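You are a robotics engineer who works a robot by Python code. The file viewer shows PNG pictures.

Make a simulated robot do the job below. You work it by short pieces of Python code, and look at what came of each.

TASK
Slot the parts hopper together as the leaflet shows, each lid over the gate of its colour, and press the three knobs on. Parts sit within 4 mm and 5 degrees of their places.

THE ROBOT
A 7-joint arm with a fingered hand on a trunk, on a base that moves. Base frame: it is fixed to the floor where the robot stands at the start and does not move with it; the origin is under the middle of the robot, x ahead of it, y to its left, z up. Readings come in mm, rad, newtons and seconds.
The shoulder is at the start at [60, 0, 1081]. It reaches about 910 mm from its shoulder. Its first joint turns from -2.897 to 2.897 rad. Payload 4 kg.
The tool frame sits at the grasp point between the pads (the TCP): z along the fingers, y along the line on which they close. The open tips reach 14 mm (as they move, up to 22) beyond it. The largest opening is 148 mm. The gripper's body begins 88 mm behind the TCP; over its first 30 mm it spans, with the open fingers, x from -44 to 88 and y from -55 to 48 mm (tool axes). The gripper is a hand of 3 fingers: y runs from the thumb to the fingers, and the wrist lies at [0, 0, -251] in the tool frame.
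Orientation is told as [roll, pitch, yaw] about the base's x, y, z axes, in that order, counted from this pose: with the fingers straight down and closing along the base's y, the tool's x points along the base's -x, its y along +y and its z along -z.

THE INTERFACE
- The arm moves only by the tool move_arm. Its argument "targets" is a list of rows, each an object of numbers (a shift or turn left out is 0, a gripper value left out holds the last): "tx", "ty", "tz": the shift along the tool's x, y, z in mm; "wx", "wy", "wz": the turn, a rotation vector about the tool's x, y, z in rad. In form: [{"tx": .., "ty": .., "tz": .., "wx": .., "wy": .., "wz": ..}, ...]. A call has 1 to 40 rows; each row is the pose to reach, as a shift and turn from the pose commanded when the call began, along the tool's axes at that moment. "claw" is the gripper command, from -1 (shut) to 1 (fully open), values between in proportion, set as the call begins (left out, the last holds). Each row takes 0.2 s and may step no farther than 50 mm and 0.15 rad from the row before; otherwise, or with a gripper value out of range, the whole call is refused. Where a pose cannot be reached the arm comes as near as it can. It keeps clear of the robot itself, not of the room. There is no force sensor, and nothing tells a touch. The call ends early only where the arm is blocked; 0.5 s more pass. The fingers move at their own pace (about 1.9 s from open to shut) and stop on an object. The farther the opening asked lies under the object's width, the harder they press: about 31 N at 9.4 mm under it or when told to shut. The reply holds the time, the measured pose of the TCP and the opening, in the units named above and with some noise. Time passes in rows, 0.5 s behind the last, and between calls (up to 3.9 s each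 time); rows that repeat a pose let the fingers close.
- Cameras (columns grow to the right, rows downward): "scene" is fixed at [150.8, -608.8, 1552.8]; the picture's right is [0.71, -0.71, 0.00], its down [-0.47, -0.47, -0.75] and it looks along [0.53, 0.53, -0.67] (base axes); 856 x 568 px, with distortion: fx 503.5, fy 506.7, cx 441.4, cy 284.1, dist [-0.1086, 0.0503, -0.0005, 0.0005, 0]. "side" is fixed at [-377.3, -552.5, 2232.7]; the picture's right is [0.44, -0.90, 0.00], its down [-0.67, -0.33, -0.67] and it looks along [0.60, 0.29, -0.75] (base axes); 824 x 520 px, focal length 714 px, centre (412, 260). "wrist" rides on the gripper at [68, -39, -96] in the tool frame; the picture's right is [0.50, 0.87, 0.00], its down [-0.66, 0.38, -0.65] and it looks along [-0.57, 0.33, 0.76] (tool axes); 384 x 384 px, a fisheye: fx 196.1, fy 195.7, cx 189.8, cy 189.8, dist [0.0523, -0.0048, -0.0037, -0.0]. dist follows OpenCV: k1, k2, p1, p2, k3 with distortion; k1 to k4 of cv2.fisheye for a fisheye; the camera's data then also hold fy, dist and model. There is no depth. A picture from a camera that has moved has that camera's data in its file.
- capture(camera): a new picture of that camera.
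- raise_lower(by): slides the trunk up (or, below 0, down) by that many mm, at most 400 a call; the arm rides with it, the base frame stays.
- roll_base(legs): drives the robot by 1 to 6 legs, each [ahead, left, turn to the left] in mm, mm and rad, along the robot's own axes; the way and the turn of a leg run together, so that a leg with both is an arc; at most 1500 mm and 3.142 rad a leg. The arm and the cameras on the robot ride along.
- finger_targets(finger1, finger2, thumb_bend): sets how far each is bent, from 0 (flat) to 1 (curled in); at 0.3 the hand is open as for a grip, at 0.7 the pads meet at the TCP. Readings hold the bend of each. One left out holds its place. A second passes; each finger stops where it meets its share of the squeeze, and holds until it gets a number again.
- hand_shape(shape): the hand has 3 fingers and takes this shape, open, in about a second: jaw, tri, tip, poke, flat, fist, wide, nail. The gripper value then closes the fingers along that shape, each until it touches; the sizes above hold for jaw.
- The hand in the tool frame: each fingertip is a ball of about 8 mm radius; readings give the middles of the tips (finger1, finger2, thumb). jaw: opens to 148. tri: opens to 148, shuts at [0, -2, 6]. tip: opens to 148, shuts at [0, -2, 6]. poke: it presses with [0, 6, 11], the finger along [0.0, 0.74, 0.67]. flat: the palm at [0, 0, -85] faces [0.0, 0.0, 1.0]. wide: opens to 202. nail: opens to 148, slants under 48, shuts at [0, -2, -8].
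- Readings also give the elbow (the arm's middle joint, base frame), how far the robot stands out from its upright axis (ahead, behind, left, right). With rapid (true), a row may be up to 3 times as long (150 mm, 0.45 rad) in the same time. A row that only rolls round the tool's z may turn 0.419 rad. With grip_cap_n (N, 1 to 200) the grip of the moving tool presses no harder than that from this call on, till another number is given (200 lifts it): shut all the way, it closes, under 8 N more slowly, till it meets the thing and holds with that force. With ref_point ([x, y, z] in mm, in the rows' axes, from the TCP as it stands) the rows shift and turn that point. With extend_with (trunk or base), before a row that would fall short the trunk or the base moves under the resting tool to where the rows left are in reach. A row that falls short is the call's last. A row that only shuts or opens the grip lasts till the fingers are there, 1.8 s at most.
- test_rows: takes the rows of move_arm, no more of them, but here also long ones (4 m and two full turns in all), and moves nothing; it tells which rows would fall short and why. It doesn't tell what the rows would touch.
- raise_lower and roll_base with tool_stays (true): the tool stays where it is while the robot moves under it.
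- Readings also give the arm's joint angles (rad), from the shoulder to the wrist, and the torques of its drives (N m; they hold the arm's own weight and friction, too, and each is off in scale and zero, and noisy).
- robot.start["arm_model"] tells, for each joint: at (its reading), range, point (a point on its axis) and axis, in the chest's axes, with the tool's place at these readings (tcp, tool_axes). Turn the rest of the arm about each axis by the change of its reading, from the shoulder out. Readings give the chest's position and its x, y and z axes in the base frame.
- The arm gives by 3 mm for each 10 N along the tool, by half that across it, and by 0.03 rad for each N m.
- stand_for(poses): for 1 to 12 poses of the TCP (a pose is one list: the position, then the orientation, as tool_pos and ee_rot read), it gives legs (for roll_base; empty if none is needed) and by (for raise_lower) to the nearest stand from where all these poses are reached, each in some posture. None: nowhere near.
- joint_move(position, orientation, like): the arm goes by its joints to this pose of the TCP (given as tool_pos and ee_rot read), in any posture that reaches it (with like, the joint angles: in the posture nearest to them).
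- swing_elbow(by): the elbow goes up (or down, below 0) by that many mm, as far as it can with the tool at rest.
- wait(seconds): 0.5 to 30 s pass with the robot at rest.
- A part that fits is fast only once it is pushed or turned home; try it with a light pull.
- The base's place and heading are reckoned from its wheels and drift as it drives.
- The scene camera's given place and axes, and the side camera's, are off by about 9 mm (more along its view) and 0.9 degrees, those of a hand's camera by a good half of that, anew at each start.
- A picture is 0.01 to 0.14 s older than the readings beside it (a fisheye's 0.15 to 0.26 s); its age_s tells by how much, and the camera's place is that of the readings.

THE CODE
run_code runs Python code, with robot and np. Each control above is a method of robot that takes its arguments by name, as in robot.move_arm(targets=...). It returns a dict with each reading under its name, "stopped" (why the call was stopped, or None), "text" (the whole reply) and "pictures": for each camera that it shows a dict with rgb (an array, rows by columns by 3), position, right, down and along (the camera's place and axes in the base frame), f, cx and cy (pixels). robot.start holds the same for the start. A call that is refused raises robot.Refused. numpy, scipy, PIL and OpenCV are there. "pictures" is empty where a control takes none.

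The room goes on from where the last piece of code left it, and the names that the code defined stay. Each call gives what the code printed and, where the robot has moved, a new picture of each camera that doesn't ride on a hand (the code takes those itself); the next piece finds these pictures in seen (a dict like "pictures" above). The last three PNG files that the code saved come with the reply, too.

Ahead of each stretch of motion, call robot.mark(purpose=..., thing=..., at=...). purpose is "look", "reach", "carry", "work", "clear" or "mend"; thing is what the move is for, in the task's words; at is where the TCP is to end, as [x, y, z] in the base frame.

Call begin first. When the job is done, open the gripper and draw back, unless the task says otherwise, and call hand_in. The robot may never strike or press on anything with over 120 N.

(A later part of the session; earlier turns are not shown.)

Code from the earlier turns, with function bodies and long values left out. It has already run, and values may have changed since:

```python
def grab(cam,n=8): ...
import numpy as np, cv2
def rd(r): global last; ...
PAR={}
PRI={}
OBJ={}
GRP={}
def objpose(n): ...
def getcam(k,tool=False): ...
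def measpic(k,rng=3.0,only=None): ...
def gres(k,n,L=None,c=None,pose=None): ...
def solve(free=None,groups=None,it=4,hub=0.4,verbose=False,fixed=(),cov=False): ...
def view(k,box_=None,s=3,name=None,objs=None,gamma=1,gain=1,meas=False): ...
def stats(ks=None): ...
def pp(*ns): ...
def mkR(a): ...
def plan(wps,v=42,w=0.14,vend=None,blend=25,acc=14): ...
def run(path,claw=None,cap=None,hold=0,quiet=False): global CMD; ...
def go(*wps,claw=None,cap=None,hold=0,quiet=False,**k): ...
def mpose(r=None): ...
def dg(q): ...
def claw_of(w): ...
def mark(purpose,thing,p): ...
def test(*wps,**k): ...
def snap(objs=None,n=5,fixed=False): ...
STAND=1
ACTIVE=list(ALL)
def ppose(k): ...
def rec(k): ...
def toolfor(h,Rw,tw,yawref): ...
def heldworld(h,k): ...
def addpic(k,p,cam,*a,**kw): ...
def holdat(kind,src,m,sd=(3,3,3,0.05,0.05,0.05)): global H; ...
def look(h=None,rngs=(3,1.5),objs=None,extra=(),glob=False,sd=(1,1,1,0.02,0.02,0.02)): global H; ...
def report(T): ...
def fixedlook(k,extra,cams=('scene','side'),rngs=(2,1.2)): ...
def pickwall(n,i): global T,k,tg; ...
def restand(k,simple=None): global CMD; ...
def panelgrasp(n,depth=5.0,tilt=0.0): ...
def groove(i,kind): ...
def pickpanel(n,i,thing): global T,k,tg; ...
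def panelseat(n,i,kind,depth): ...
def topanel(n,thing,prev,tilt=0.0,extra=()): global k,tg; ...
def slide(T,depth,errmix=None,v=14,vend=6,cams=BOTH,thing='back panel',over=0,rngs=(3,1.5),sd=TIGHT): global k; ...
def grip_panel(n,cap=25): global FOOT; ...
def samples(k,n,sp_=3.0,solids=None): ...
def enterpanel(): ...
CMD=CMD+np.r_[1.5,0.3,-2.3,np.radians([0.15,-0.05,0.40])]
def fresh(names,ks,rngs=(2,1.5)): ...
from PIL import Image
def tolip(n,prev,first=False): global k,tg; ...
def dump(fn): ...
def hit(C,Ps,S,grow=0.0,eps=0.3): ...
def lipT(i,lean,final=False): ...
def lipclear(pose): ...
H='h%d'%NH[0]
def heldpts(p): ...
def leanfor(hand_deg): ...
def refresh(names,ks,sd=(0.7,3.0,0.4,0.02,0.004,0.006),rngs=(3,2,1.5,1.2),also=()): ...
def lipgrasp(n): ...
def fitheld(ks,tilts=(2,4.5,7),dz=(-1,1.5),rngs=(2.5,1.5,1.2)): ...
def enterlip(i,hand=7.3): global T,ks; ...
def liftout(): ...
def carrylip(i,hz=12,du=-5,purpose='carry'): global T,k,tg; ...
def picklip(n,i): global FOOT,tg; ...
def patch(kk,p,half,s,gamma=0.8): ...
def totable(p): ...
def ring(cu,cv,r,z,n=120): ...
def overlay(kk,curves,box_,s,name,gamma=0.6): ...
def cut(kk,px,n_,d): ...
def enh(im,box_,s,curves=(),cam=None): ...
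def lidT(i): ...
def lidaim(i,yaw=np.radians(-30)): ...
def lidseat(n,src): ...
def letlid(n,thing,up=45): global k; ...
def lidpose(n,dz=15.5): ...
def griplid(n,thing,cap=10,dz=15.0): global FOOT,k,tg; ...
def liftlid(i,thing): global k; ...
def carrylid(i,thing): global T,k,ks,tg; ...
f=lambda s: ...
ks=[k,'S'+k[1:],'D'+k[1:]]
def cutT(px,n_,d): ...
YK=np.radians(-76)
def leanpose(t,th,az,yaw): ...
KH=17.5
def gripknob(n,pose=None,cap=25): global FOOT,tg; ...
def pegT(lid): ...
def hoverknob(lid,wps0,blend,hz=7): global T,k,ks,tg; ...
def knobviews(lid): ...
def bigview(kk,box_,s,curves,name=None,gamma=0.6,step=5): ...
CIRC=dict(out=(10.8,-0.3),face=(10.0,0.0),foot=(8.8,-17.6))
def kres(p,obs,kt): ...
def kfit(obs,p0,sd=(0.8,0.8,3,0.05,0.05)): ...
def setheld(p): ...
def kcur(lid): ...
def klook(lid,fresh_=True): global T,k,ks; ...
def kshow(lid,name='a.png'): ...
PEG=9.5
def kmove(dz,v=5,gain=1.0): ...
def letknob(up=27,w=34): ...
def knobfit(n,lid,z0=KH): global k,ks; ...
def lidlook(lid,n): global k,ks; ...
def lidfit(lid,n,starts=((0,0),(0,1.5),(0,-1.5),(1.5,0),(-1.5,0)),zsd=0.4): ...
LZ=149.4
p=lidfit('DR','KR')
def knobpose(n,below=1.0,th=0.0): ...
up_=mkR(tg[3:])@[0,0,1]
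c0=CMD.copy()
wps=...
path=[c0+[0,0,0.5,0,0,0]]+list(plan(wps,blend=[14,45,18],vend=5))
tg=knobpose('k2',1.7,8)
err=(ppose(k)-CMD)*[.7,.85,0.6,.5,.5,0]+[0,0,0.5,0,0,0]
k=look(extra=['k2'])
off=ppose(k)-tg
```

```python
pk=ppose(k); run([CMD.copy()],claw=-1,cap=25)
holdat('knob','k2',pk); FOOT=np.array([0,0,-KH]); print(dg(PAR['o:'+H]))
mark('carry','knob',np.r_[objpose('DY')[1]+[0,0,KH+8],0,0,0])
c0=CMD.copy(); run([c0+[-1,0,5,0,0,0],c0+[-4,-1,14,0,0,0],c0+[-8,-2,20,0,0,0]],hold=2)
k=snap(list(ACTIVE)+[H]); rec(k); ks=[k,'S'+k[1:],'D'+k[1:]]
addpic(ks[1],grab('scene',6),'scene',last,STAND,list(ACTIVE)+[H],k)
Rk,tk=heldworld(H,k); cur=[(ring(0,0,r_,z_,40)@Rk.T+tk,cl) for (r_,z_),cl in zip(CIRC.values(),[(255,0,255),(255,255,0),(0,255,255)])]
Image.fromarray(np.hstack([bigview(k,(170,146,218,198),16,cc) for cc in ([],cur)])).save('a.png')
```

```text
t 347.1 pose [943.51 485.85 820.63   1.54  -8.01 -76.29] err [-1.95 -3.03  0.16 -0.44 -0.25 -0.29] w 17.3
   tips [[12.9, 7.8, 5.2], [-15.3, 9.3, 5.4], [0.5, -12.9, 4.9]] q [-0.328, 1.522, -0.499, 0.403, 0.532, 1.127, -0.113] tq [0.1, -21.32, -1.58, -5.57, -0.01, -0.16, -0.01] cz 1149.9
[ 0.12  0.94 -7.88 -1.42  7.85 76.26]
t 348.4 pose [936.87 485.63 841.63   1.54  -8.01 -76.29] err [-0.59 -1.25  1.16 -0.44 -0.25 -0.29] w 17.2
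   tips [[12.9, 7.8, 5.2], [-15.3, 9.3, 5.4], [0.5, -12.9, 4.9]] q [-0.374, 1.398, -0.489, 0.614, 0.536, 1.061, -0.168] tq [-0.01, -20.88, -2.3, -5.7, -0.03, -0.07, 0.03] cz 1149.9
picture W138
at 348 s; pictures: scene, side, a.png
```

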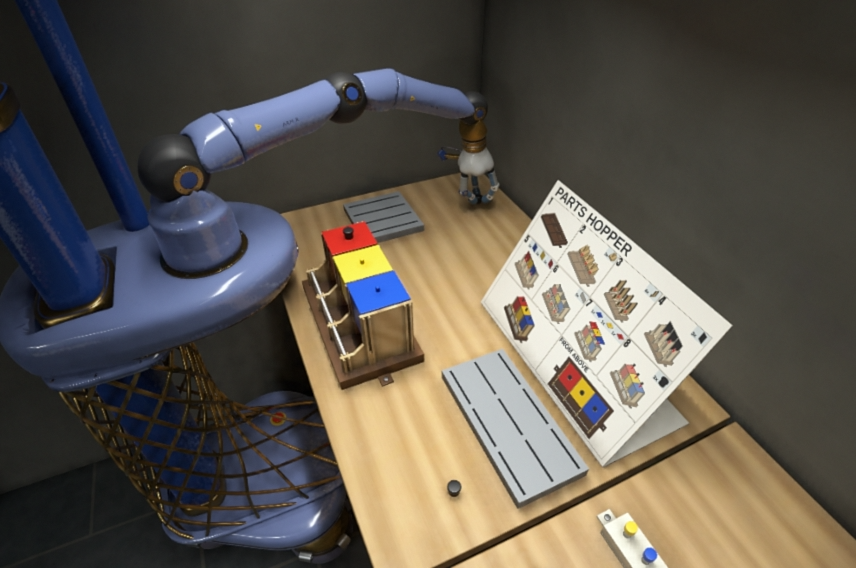

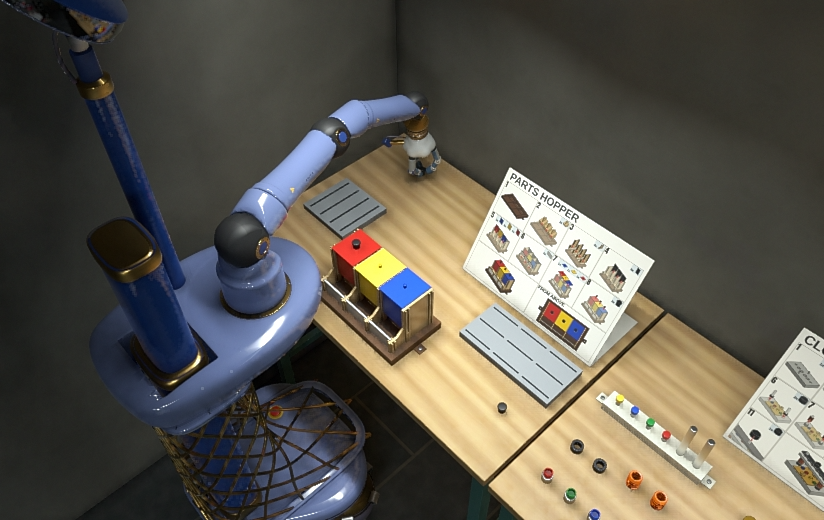

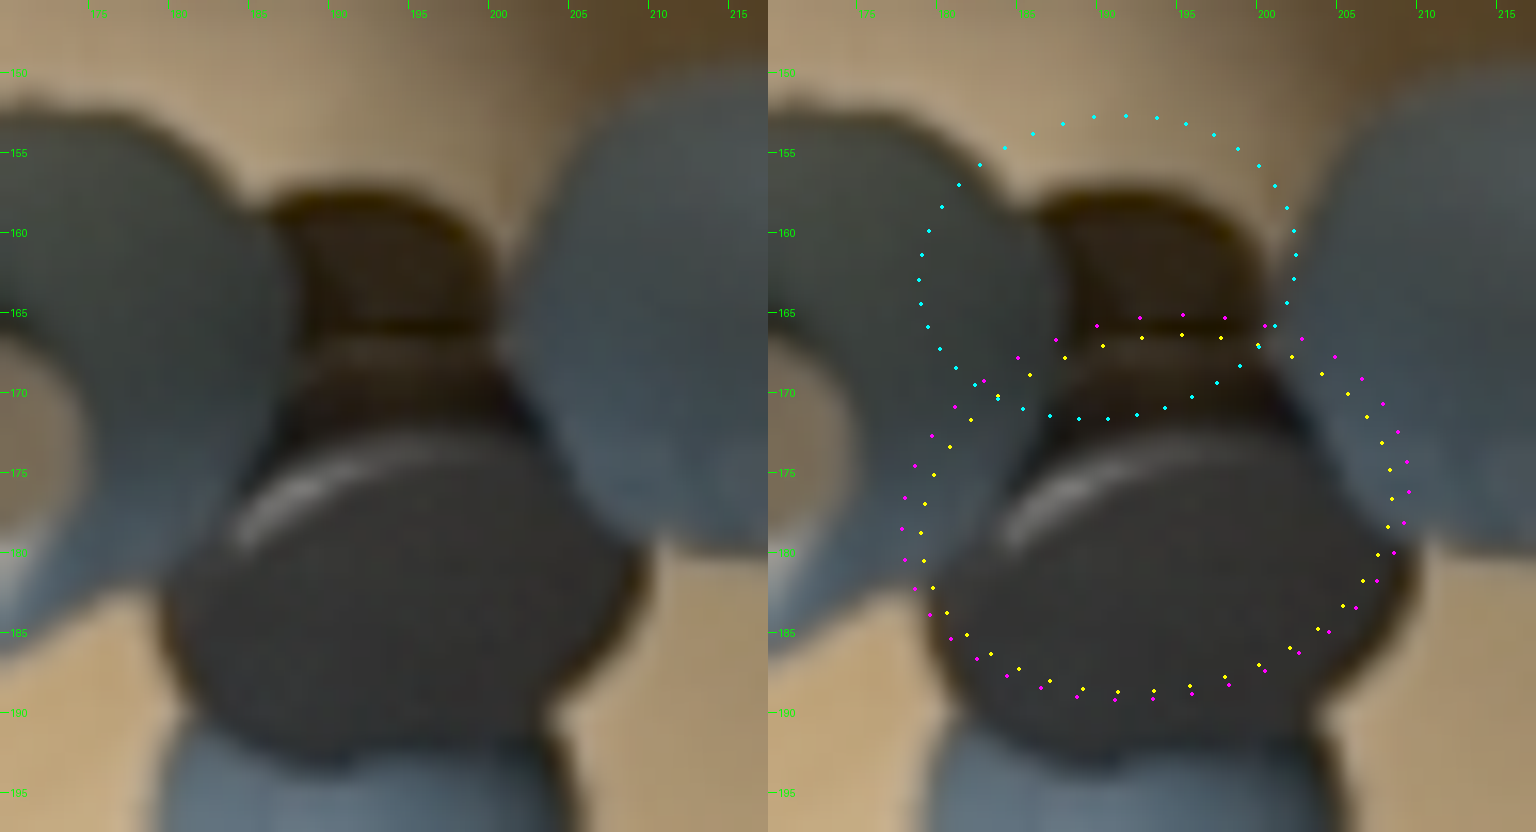

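```python
CIRC=dict(out=(10.5,-0.3),face=(10.0,0.0),foot=(8.6,-17.6))
obs=[(k,'foot',[(187,157.9),(191,157.0),(195,157.6),(198.5,159.8),(200.4,163)],0.3),(k,'face',[(184,177.5),(189,174),(195,172.4),(200,172.7)],0.35),(k,'out',[(179.4,183),(181,189.3),(210.2,181),(208,186),(204,189.6),(189,193.8)],0.35)]
p=kfit(obs,[1,2,-5,np.radians(-2),np.radians(10),PAR['o:'+H][5]],sd=(1.2,1.2,3,0.15,0.15)); setheld(p)
Rk,tk=heldworld(H,k); print('knob axis in the room',Rk[:,2].round(2)); cur=[(ring(0,0,r_,z_,40)@Rk.T+tk,cl) for (r_,z_),cl in zip(CIRC.values(),[(255,0,255),(255,255,0),(0,255,255)])]
Image.fromarray(np.hstack([bigview(k,(170,146,218,198),16,cur),bigview(ks[1],(464,184,490,210),32,cur)])).save('a.png')
T=pegT('DY'); print(dg(toolfor(H,*T,YK)))
```

```text
in hand [ 1.12  2.28 -4.07 -3.74 13.6  76.26] sd [0.32 0.23 0.52 0.86 0.75 0.  ] res [-0.4  0.6  0.3 -0.4 -0.6  0.2  0.5 -0.2 -1.4  0.4 -1.1  0.8  0.4 -0.3  0.2]
knob axis in the room [0.1  0.04 0.99]
[535.51 209.77 975.95   3.84 -13.63 -76.  ]
at 348 s; pictures: a.png
```

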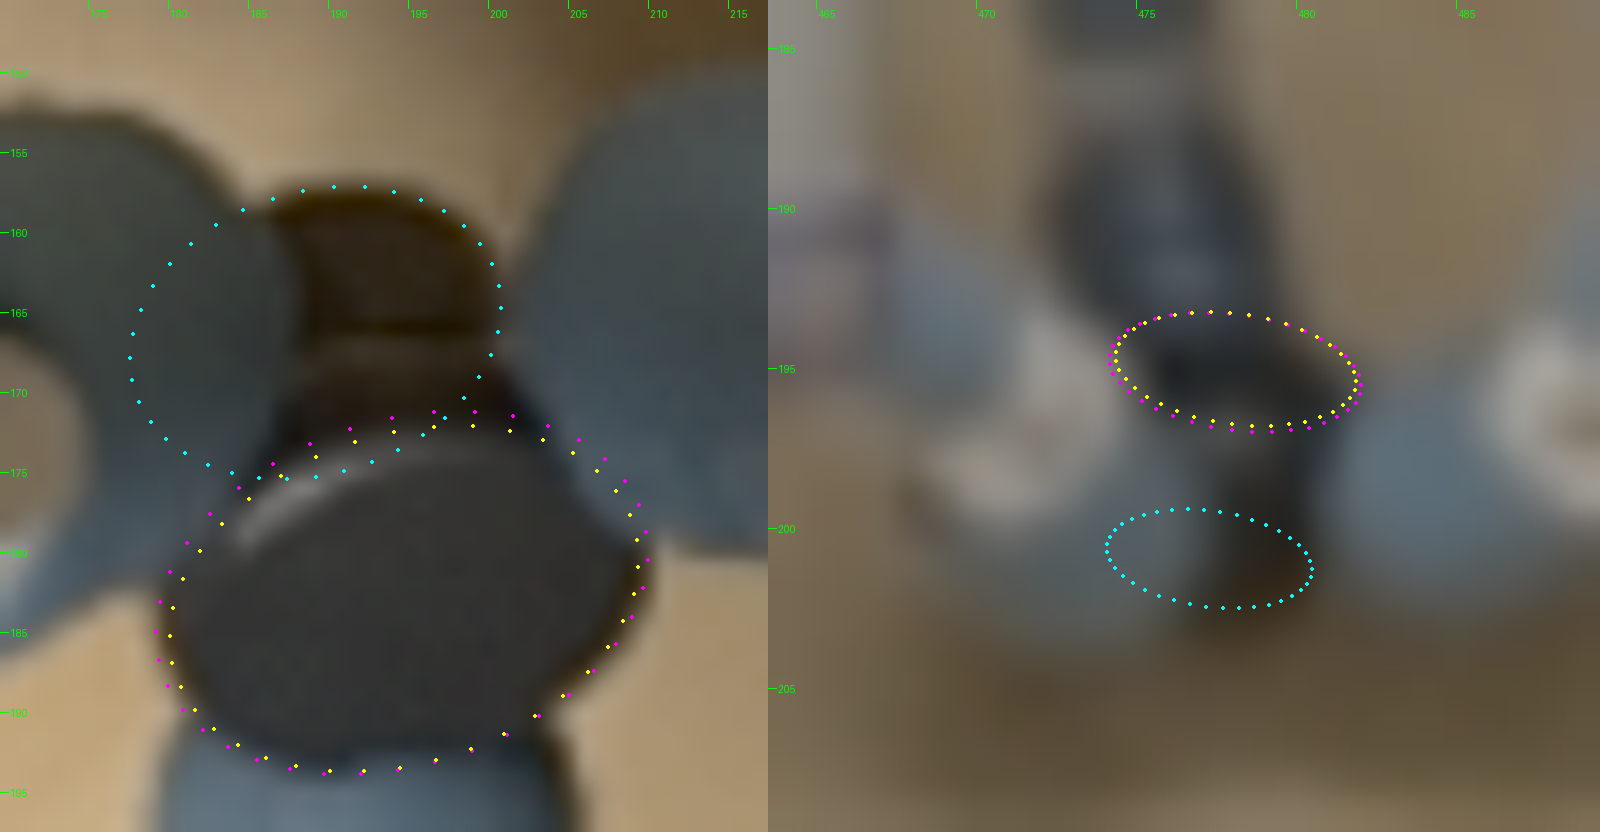

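```python
YK0=YK; YK=np.radians(-62)
T=pegT('DY'); tg=toolfor(H,*T,YK); print(dg(tg))
c0=CMD.copy(); f=lambda s:c0[3:]+(tg[3:]-c0[3:])*s
wps=[np.r_[c0[0]-45,c0[1]-18,868,f(0.1)],np.r_[690,325,1003,f(0.65)],np.r_[tg[0]+14,tg[1]+10,1008,tg[3:]],tg+[0,0,9,0,0,0]]
test(*wps,tg+[0,0,-10,0,0,0])
```

```text
[535.54 208.95 975.95   7.01 -12.3  -62.  ]
16 rows: every row is in reach
fingertips at the last pose, as now bent (base frame): [[578.0, 27.0, 964.0], [583.0, -1.0, 964.0], [560.0, 11.0, 959.0]]
at 348 s; pictures: scene, side
```

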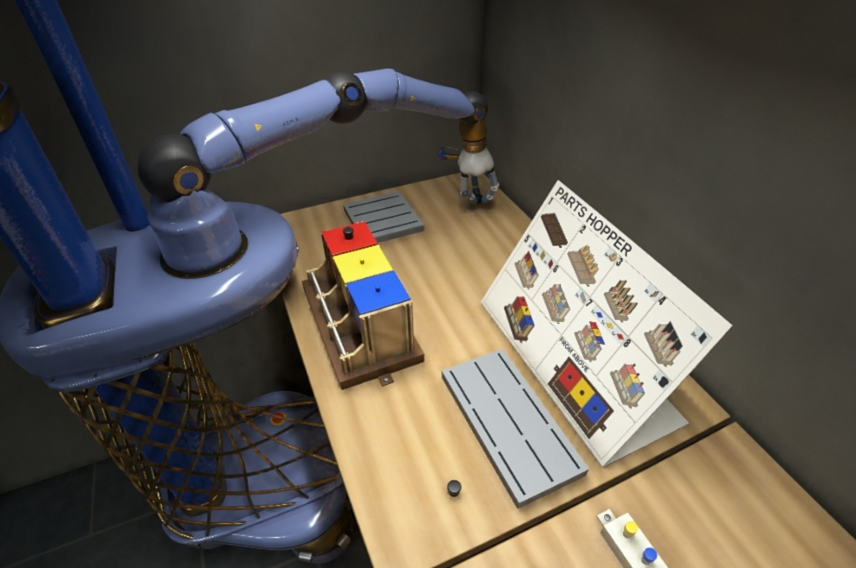

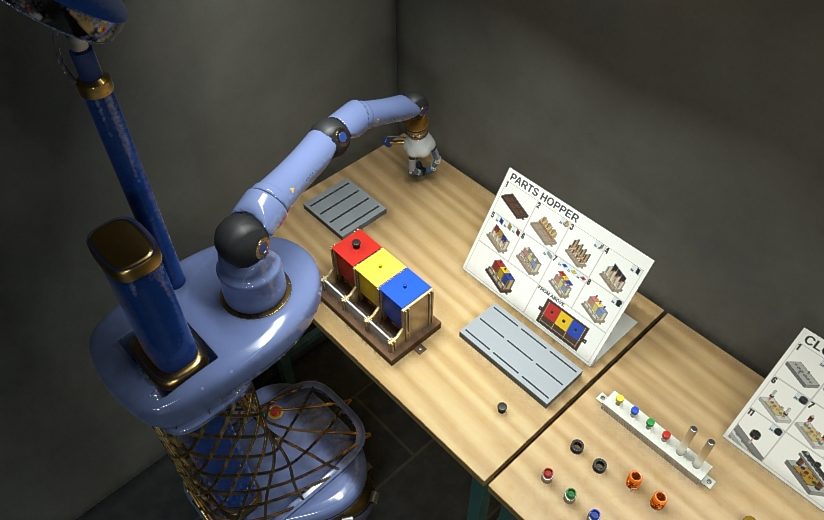

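```python
mark('carry','knob',tg+[0,0,-PEG,0,0,0])
go(*wps,v=40,blend=[25,45,14],vend=4,hold=2)
e=klook('DY'); stats(ks)
def kshow(lid,name='a.png'):
    c_=getcam(ks[1]); u_,v_=c_.proj((objpose(lid)[1]+[0,0,18])[None])[0].round().astype(int); bx=(u_-11,v_-14,u_+11,v_+14)
    Image.fromarray(np.vstack([np.hstack([bigview(k,(170,142,218,198),12,cc),bigview(ks[1],bx,24,cc)]) for cc in ([],kcur(lid))])).save(name)
kshow('DY'); view(k,None,3,'w.png',gamma=0.8)
```

```text
t 352.5 pose [534.04 209.11 985.25   6.63 -12.64 -62.33] err [-1.51  0.16  0.29 -0.38 -0.34 -0.33] w 17.2
   tips [[12.1, 7.6, 5.0], [-15.3, 9.3, 5.4], [-0.6, -12.1, 4.2]] q [-0.056, 0.066, -0.682, 2.538, 0.564, 0.508, -1.593] tq [0.08, -5.19, -0.23, -4.16, 0.04, -0.01, 0.03] cz 1150.4
picture W139
tq [0.08, -5.19, -0.23, -4.16, 0.04, -0.01, 0.03] [[12.1, 7.6, 5.0], [-15.3, 9.3, 5.4], [-0.6, -12.1, 4.2]] lid [ 22.32   0.31 149.5   -0.01   0.01  -0.67]
foot vs place [-3.27  0.95  9.33 -0.33 -0.13 -0.43] err [-2.66  0.42 -0.15 -0.38 -0.25 -0.39] in hand [ 1.12  2.28 -4.07 -3.74 13.6  76.26]
W139 base:87/91/0.39 rackW:67/67/0.16 rackP:37/37/0.10 k3:34/34/0.22 A0:137/141/0.26 A1:103/109/0.17 A2:86/91/0.34 A3:125/128/0.35 G0:16/16/0.31 G2:20/20/0.33 G1:20/20/0.08 L0:47/56/0.41 L1:54/54/0.20 L2:27/35/0.65 DB:91/91/0.35 DY:114/115/0.63 DR:131/187/0.55 KR:16/36/0.80
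S139 DY:38/38/0.15
D139 DY:45/45/0.29
at 353 s; pictures: scene, side, a.png, w.png
```

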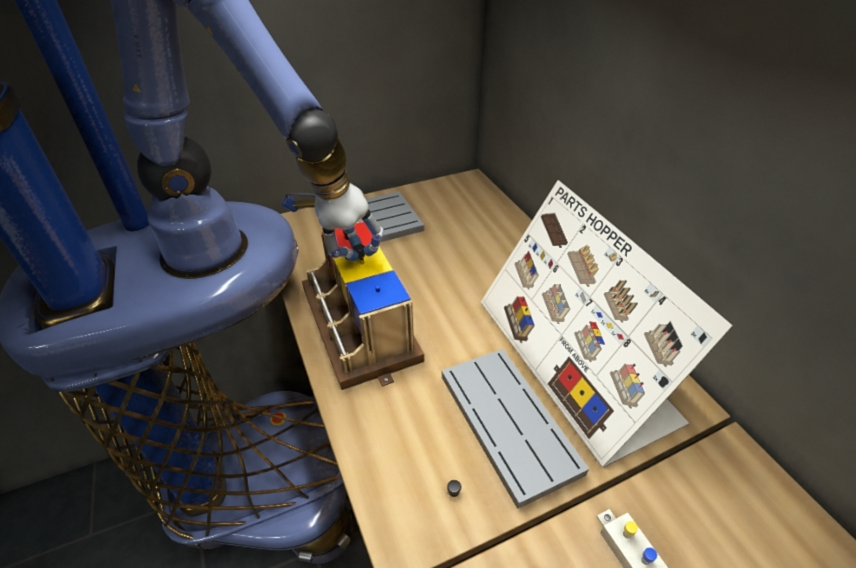

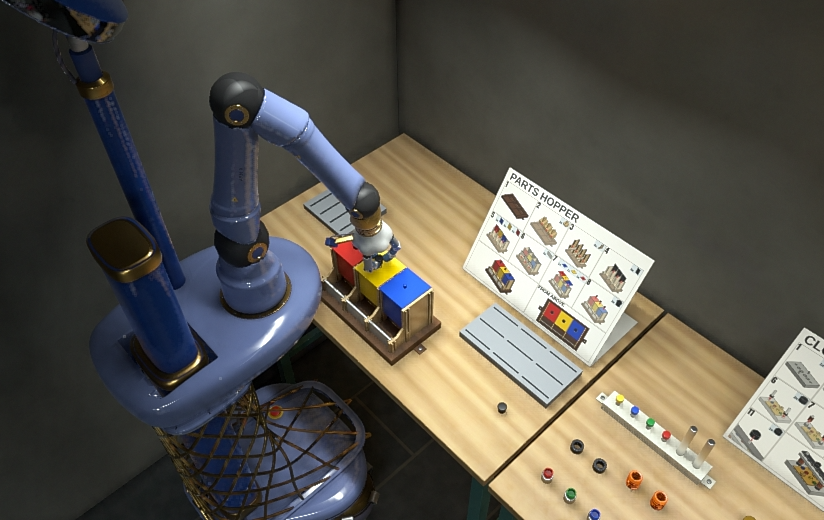

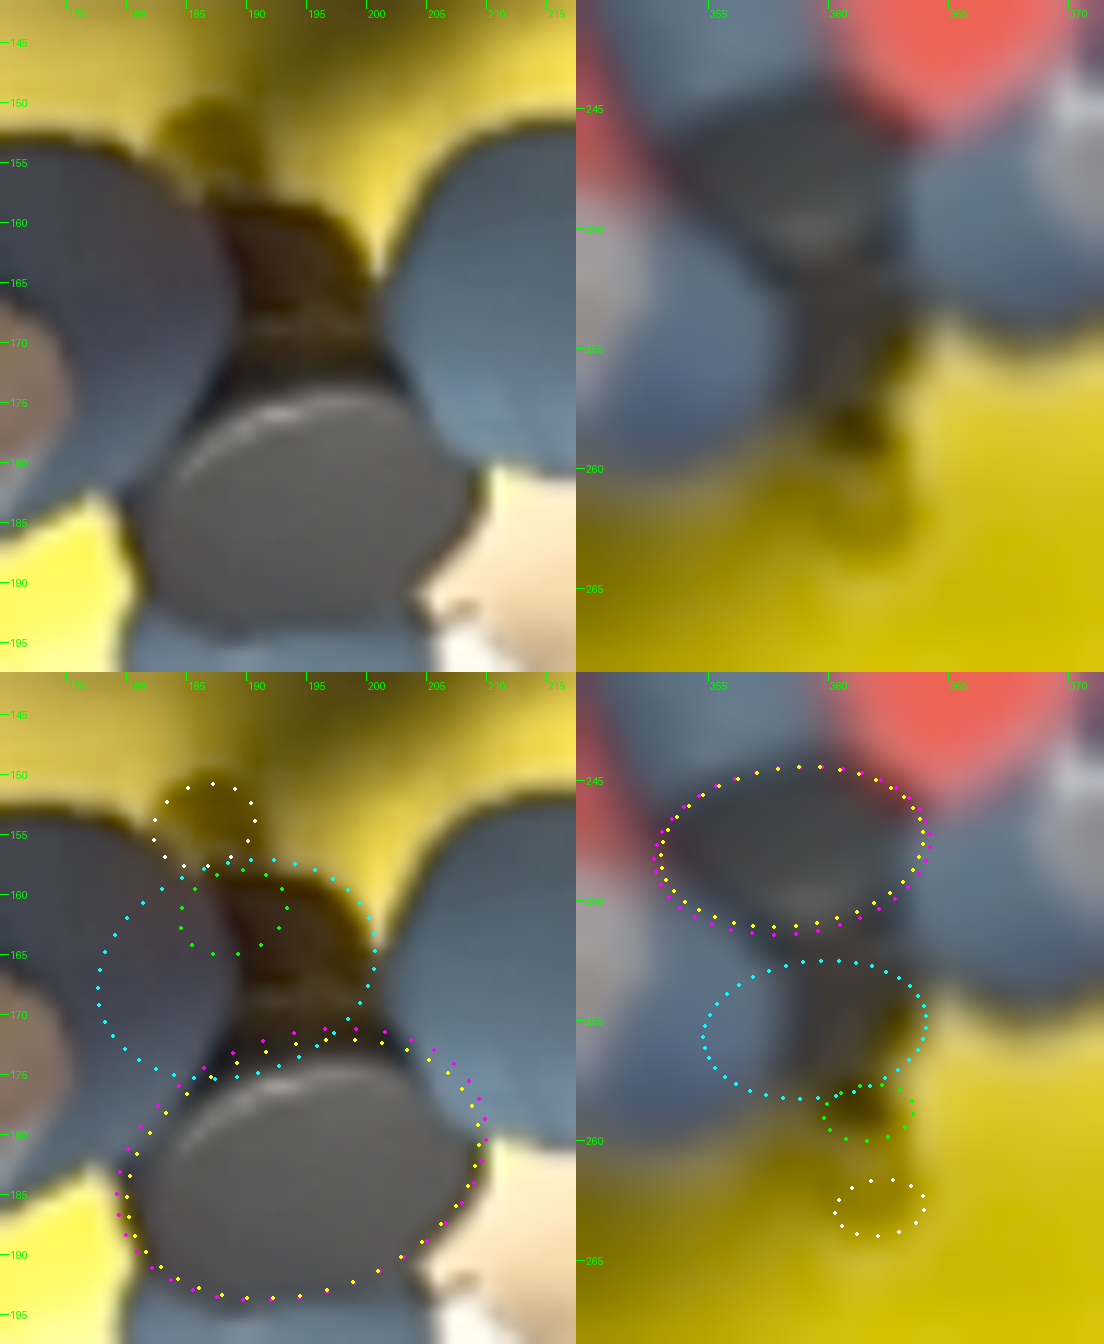

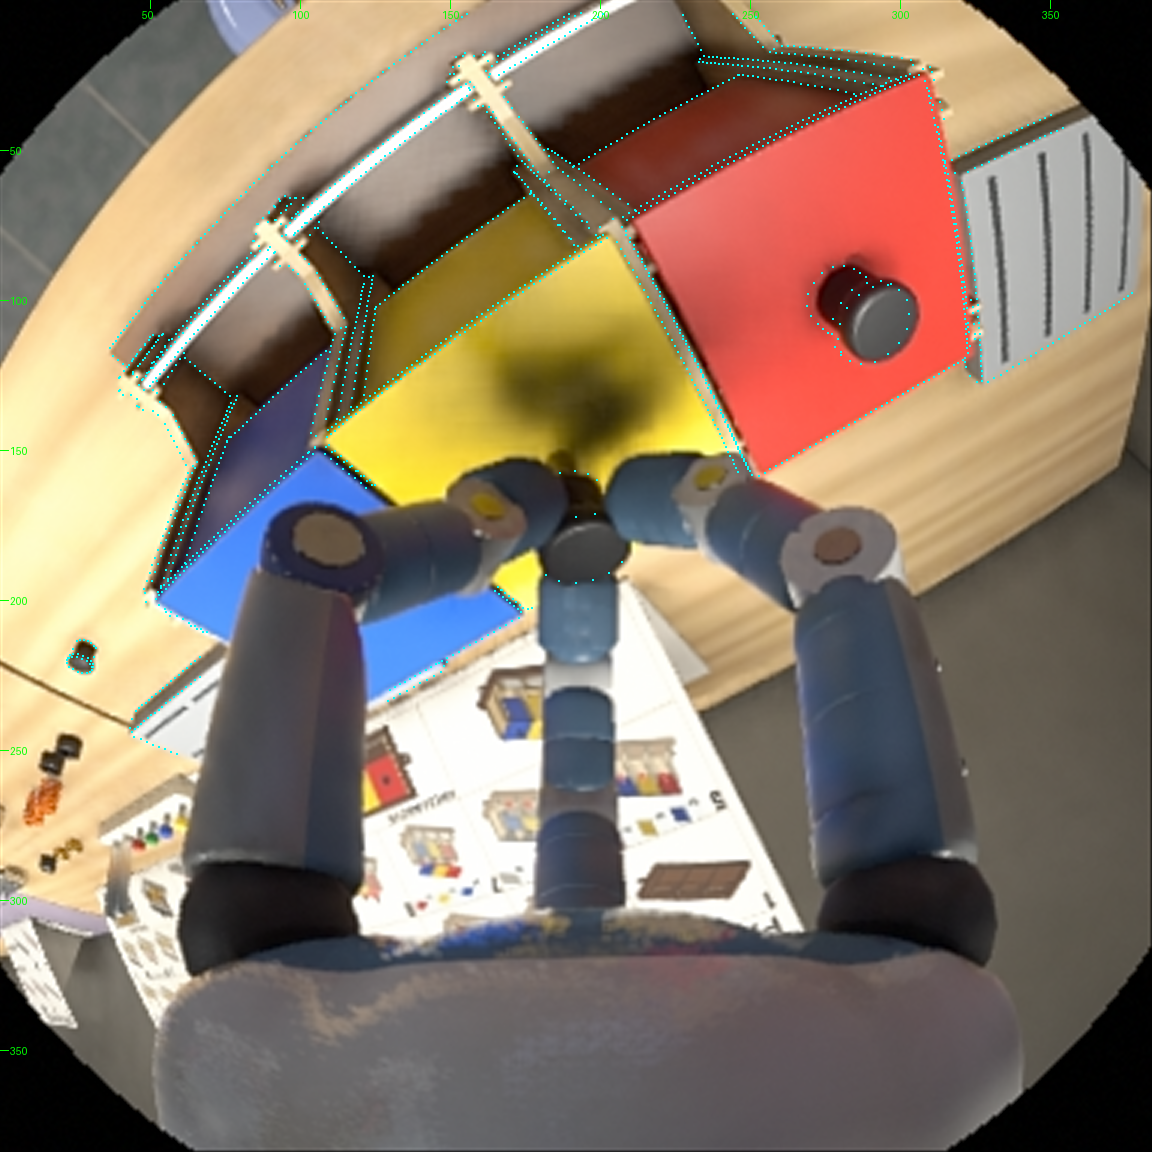

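```python
import inspect
print(dg(PAR['o:'+H]), YK, YK0)
obs=[('W139','foot',[(188,158.4),(192,158.2),(196,159),(199.5,162)],0.5),
     ('W139','face',[(184,179),(189,175.5),(197,173.6)],0.6),
     ('W139','out',[(179.4,184),(181,190.5),(210.2,182),(204,191),(189,194.7)],0.5)]
pold=PAR['o:'+H].copy()
p=kfit(obs,pold,sd=(0.6,0.6,1.5,0.04,0.04))
PAR['o:'+H]=p.copy()
kshow('DY')
report(pegT('DY'))
PAR['o:'+H]=pold.copy()
```

```text
[ 1.12  2.28 -4.07 -3.74 13.6  76.26] -1.0821041362364843 -1.3264502315156905
in hand [ 1.31  2.49 -3.22 -3.85 13.91 76.26] sd [0.41 0.29 0.61 1.22 1.15 0.  ] res [ 0.2 -0.2 -0.1 -0.5 -0.1 -0.1 -0.5  0.6 -0.6  0.2  0.2 -0.3]
foot vs place [-3.33  0.73 10.21 -0.45  0.18 -0.44] err [-2.66  0.42 -0.15 -0.38 -0.25 -0.39] in hand [ 1.31  2.49 -3.22 -3.85 13.91 76.26]
at 353 s; pictures: a.png
```

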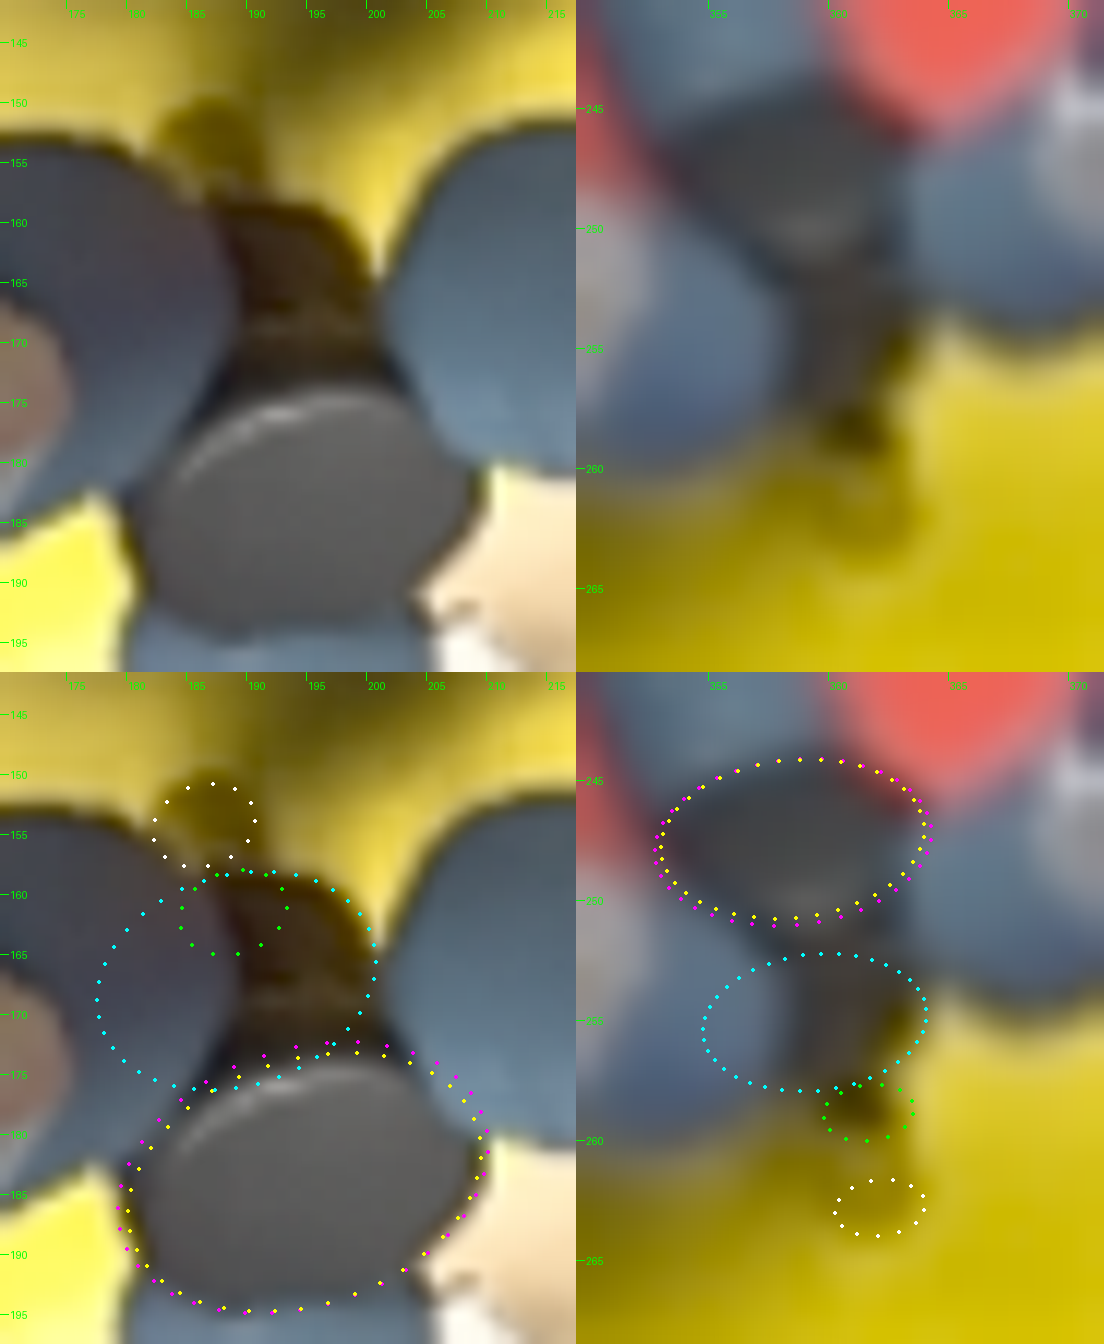

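```python
setheld(p)
T=pegT('DY')
mark('carry','knob',toolfor(H,T[0],T[1]+[0,0,-7],YK))
kmove(2.5); e=klook('DY'); kshow('DY')
```

```text
picture W140
tq [0.02, -6.24, -0.53, -3.62, 0.04, -0.06, -0.02] [[12.1, 7.6, 5.0], [-15.3, 9.3, 5.4], [0.1, -12.4, 5.6]] lid [ 22.28   0.2  149.4    0.    -0.07  -0.23]
foot vs place [ 1.08  0.1   3.28 -0.08  0.    0.05] err [-1.68  0.69  0.53 -0.44 -0.26 -0.33] in hand [ 1.31  2.49 -3.22 -3.85 13.91 76.26]
at 353 s; pictures: scene, side, a.png
```

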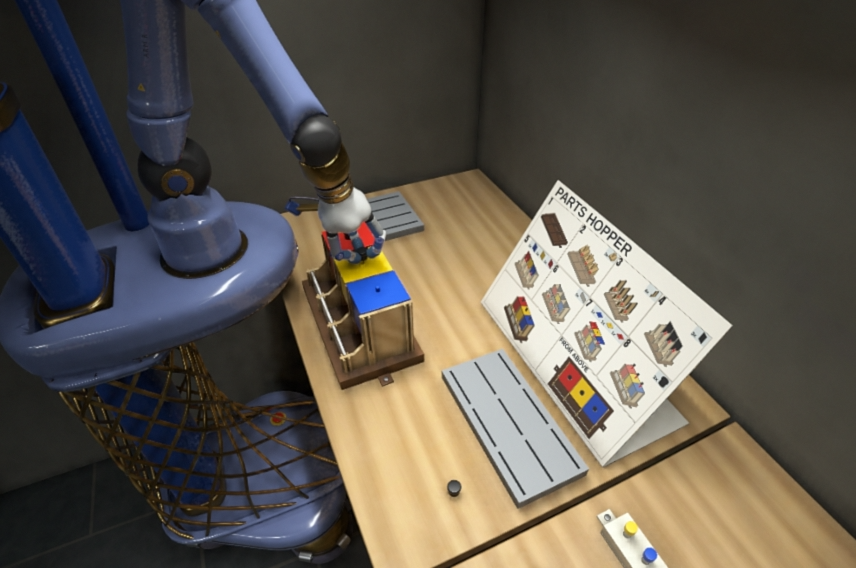

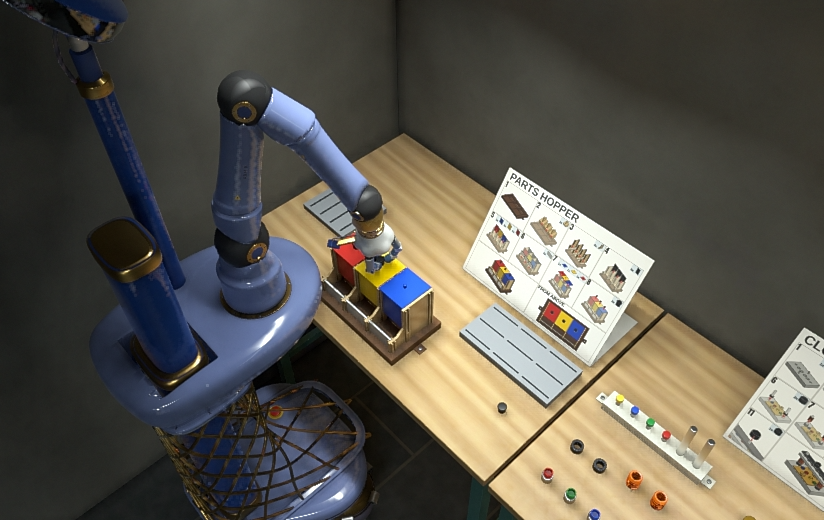

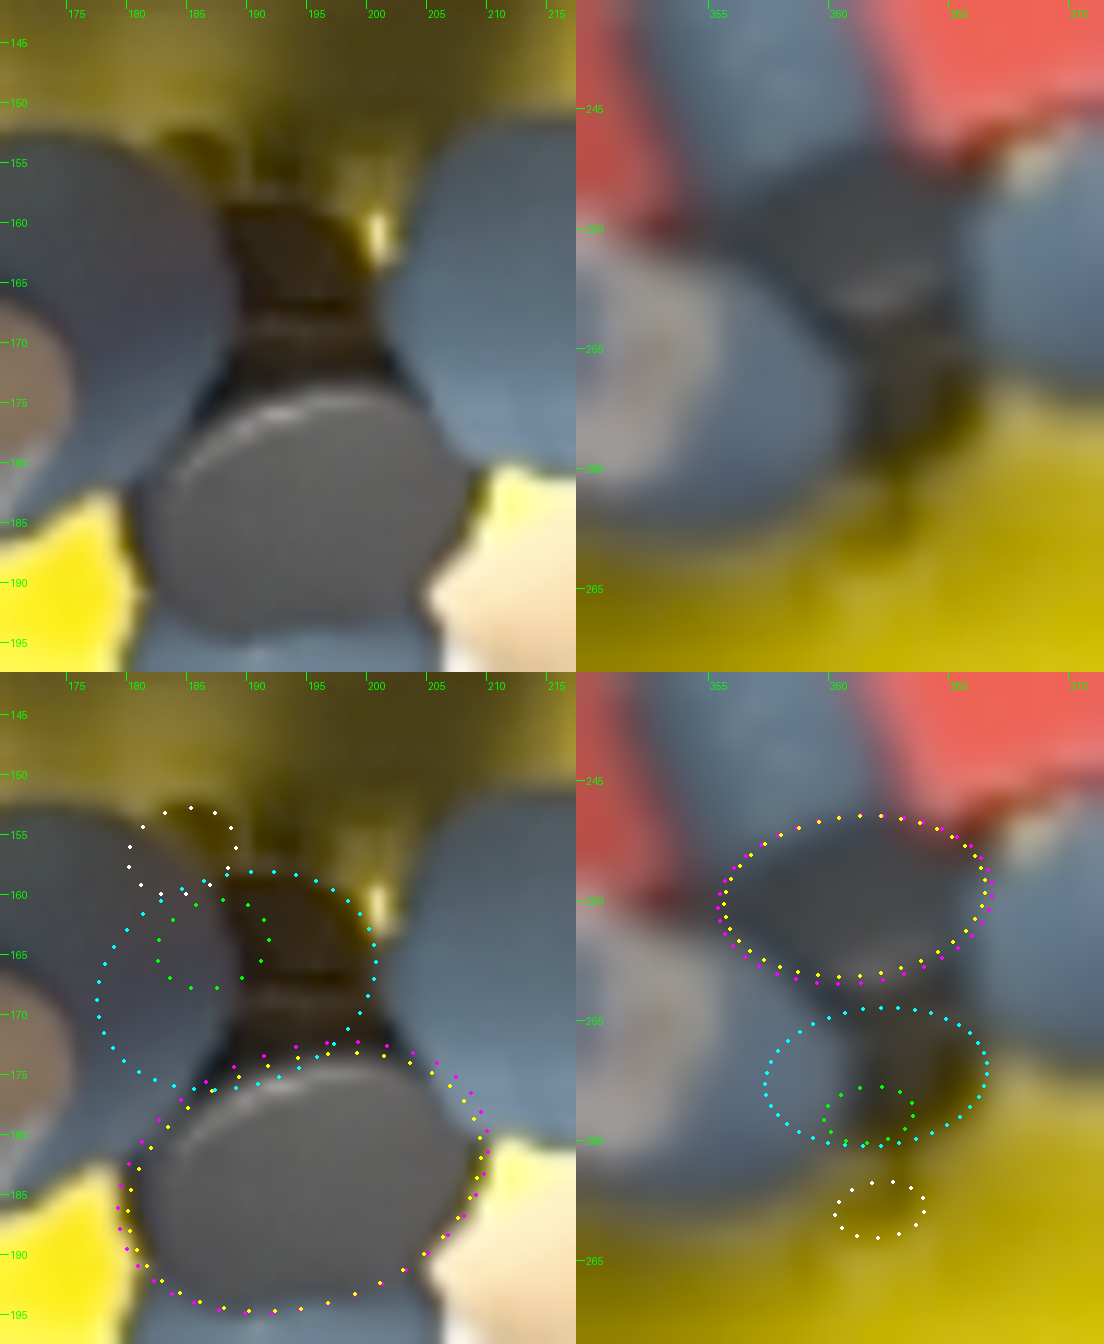

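```python
c0=CMD.copy()
g=toolfor(H,T[0],T[1]+[0,0,0.6],YK)-(ppose(k)-CMD)
print(dg(g-CMD))
go(g,v=4,w=0.03,vend=2,hold=2,quiet=True)
e=klook('DY'); kshow('DY')
```

```text
[-1.01 -0.39 -2.68  0.06  0.01 -0.05]
picture W141
tq [0.11, -5.85, -0.4, -3.94, 0.07, -0.02, 0.0] [[12.1, 7.6, 5.0], [-15.3, 9.3, 5.4], [0.1, -12.4, 5.6]] lid [ 22.12   0.35 149.4    0.    -0.04  -0.36]
foot vs place [-0.38  0.01  0.56 -0.17 -0.02  0.03] err [-2.23  0.82  0.49 -0.59 -0.32 -0.28] in hand [ 1.31  2.49 -3.22 -3.85 13.91 76.26]
at 354 s; pictures: scene, side, a.png
```

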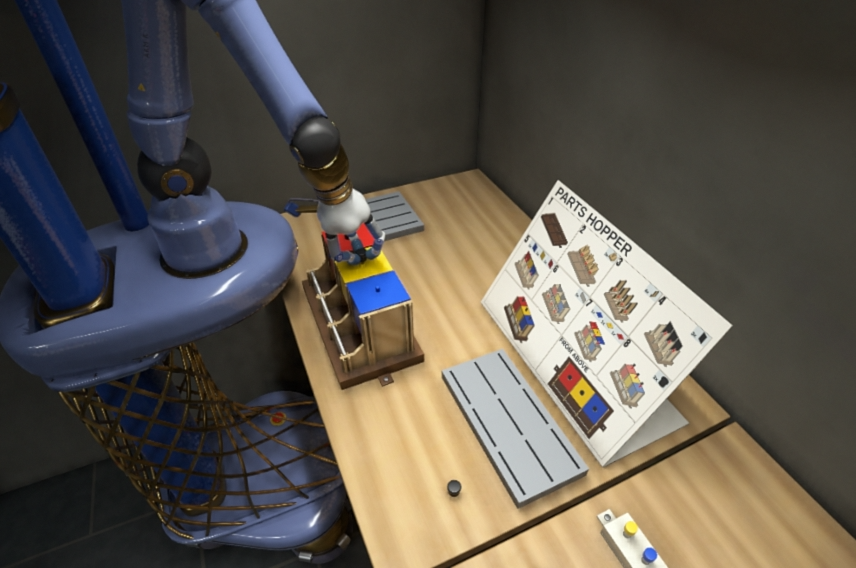

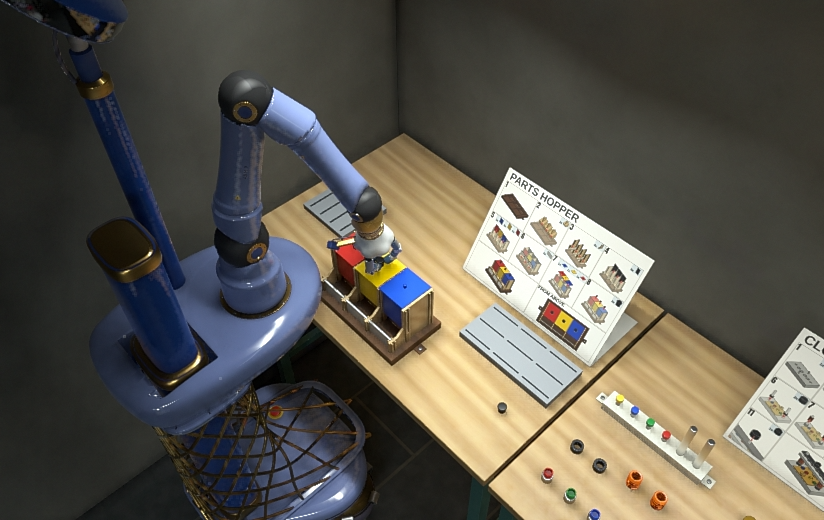

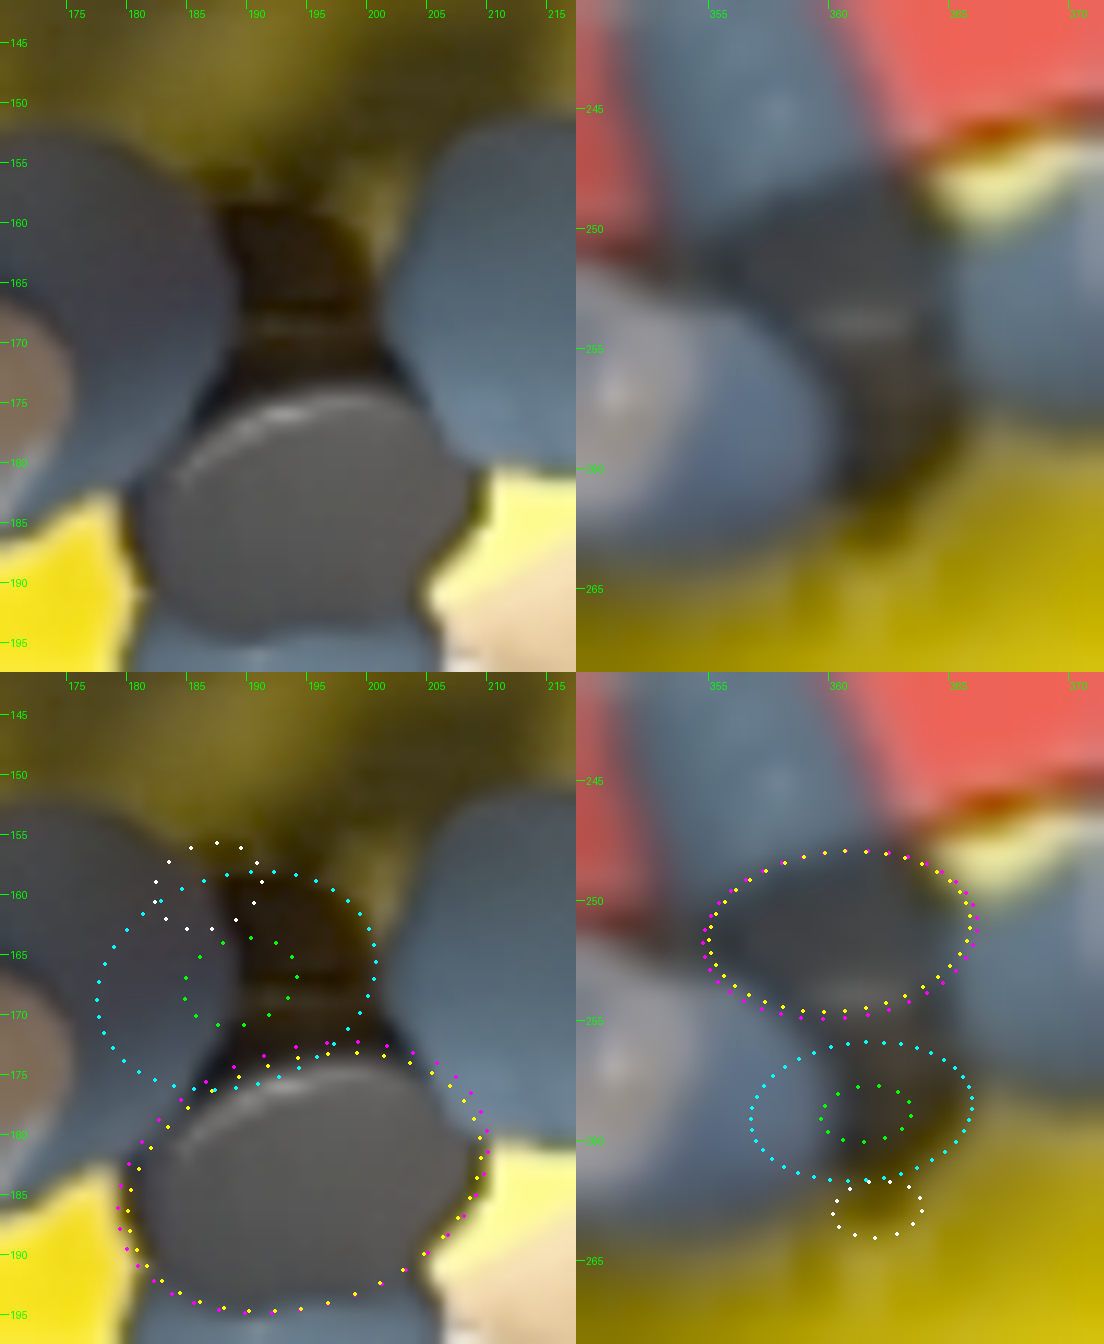

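```python
go(CMD+[0.25,0,-5.0,0,0,0],v=3,w=0.03,vend=2,hold=2,quiet=True)
e=klook('DY'); kshow('DY')
```

```text
picture W142
tq [0.16, -6.51, -0.44, -3.6, 0.08, 0.0, -0.01] [[12.1, 7.6, 5.0], [-15.3, 9.3, 5.4], [0.1, -12.4, 5.6]] lid [ 22.49   0.27 149.44   0.03  -0.04  -0.33]
foot vs place [-0.47  0.12 -4.63 -0.08  0.01  0.02] err [-2.21  0.79  0.33 -0.52 -0.27 -0.3 ] in hand [ 1.31  2.49 -3.22 -3.85 13.91 76.26]
at 355 s; pictures: scene, side, a.png
```

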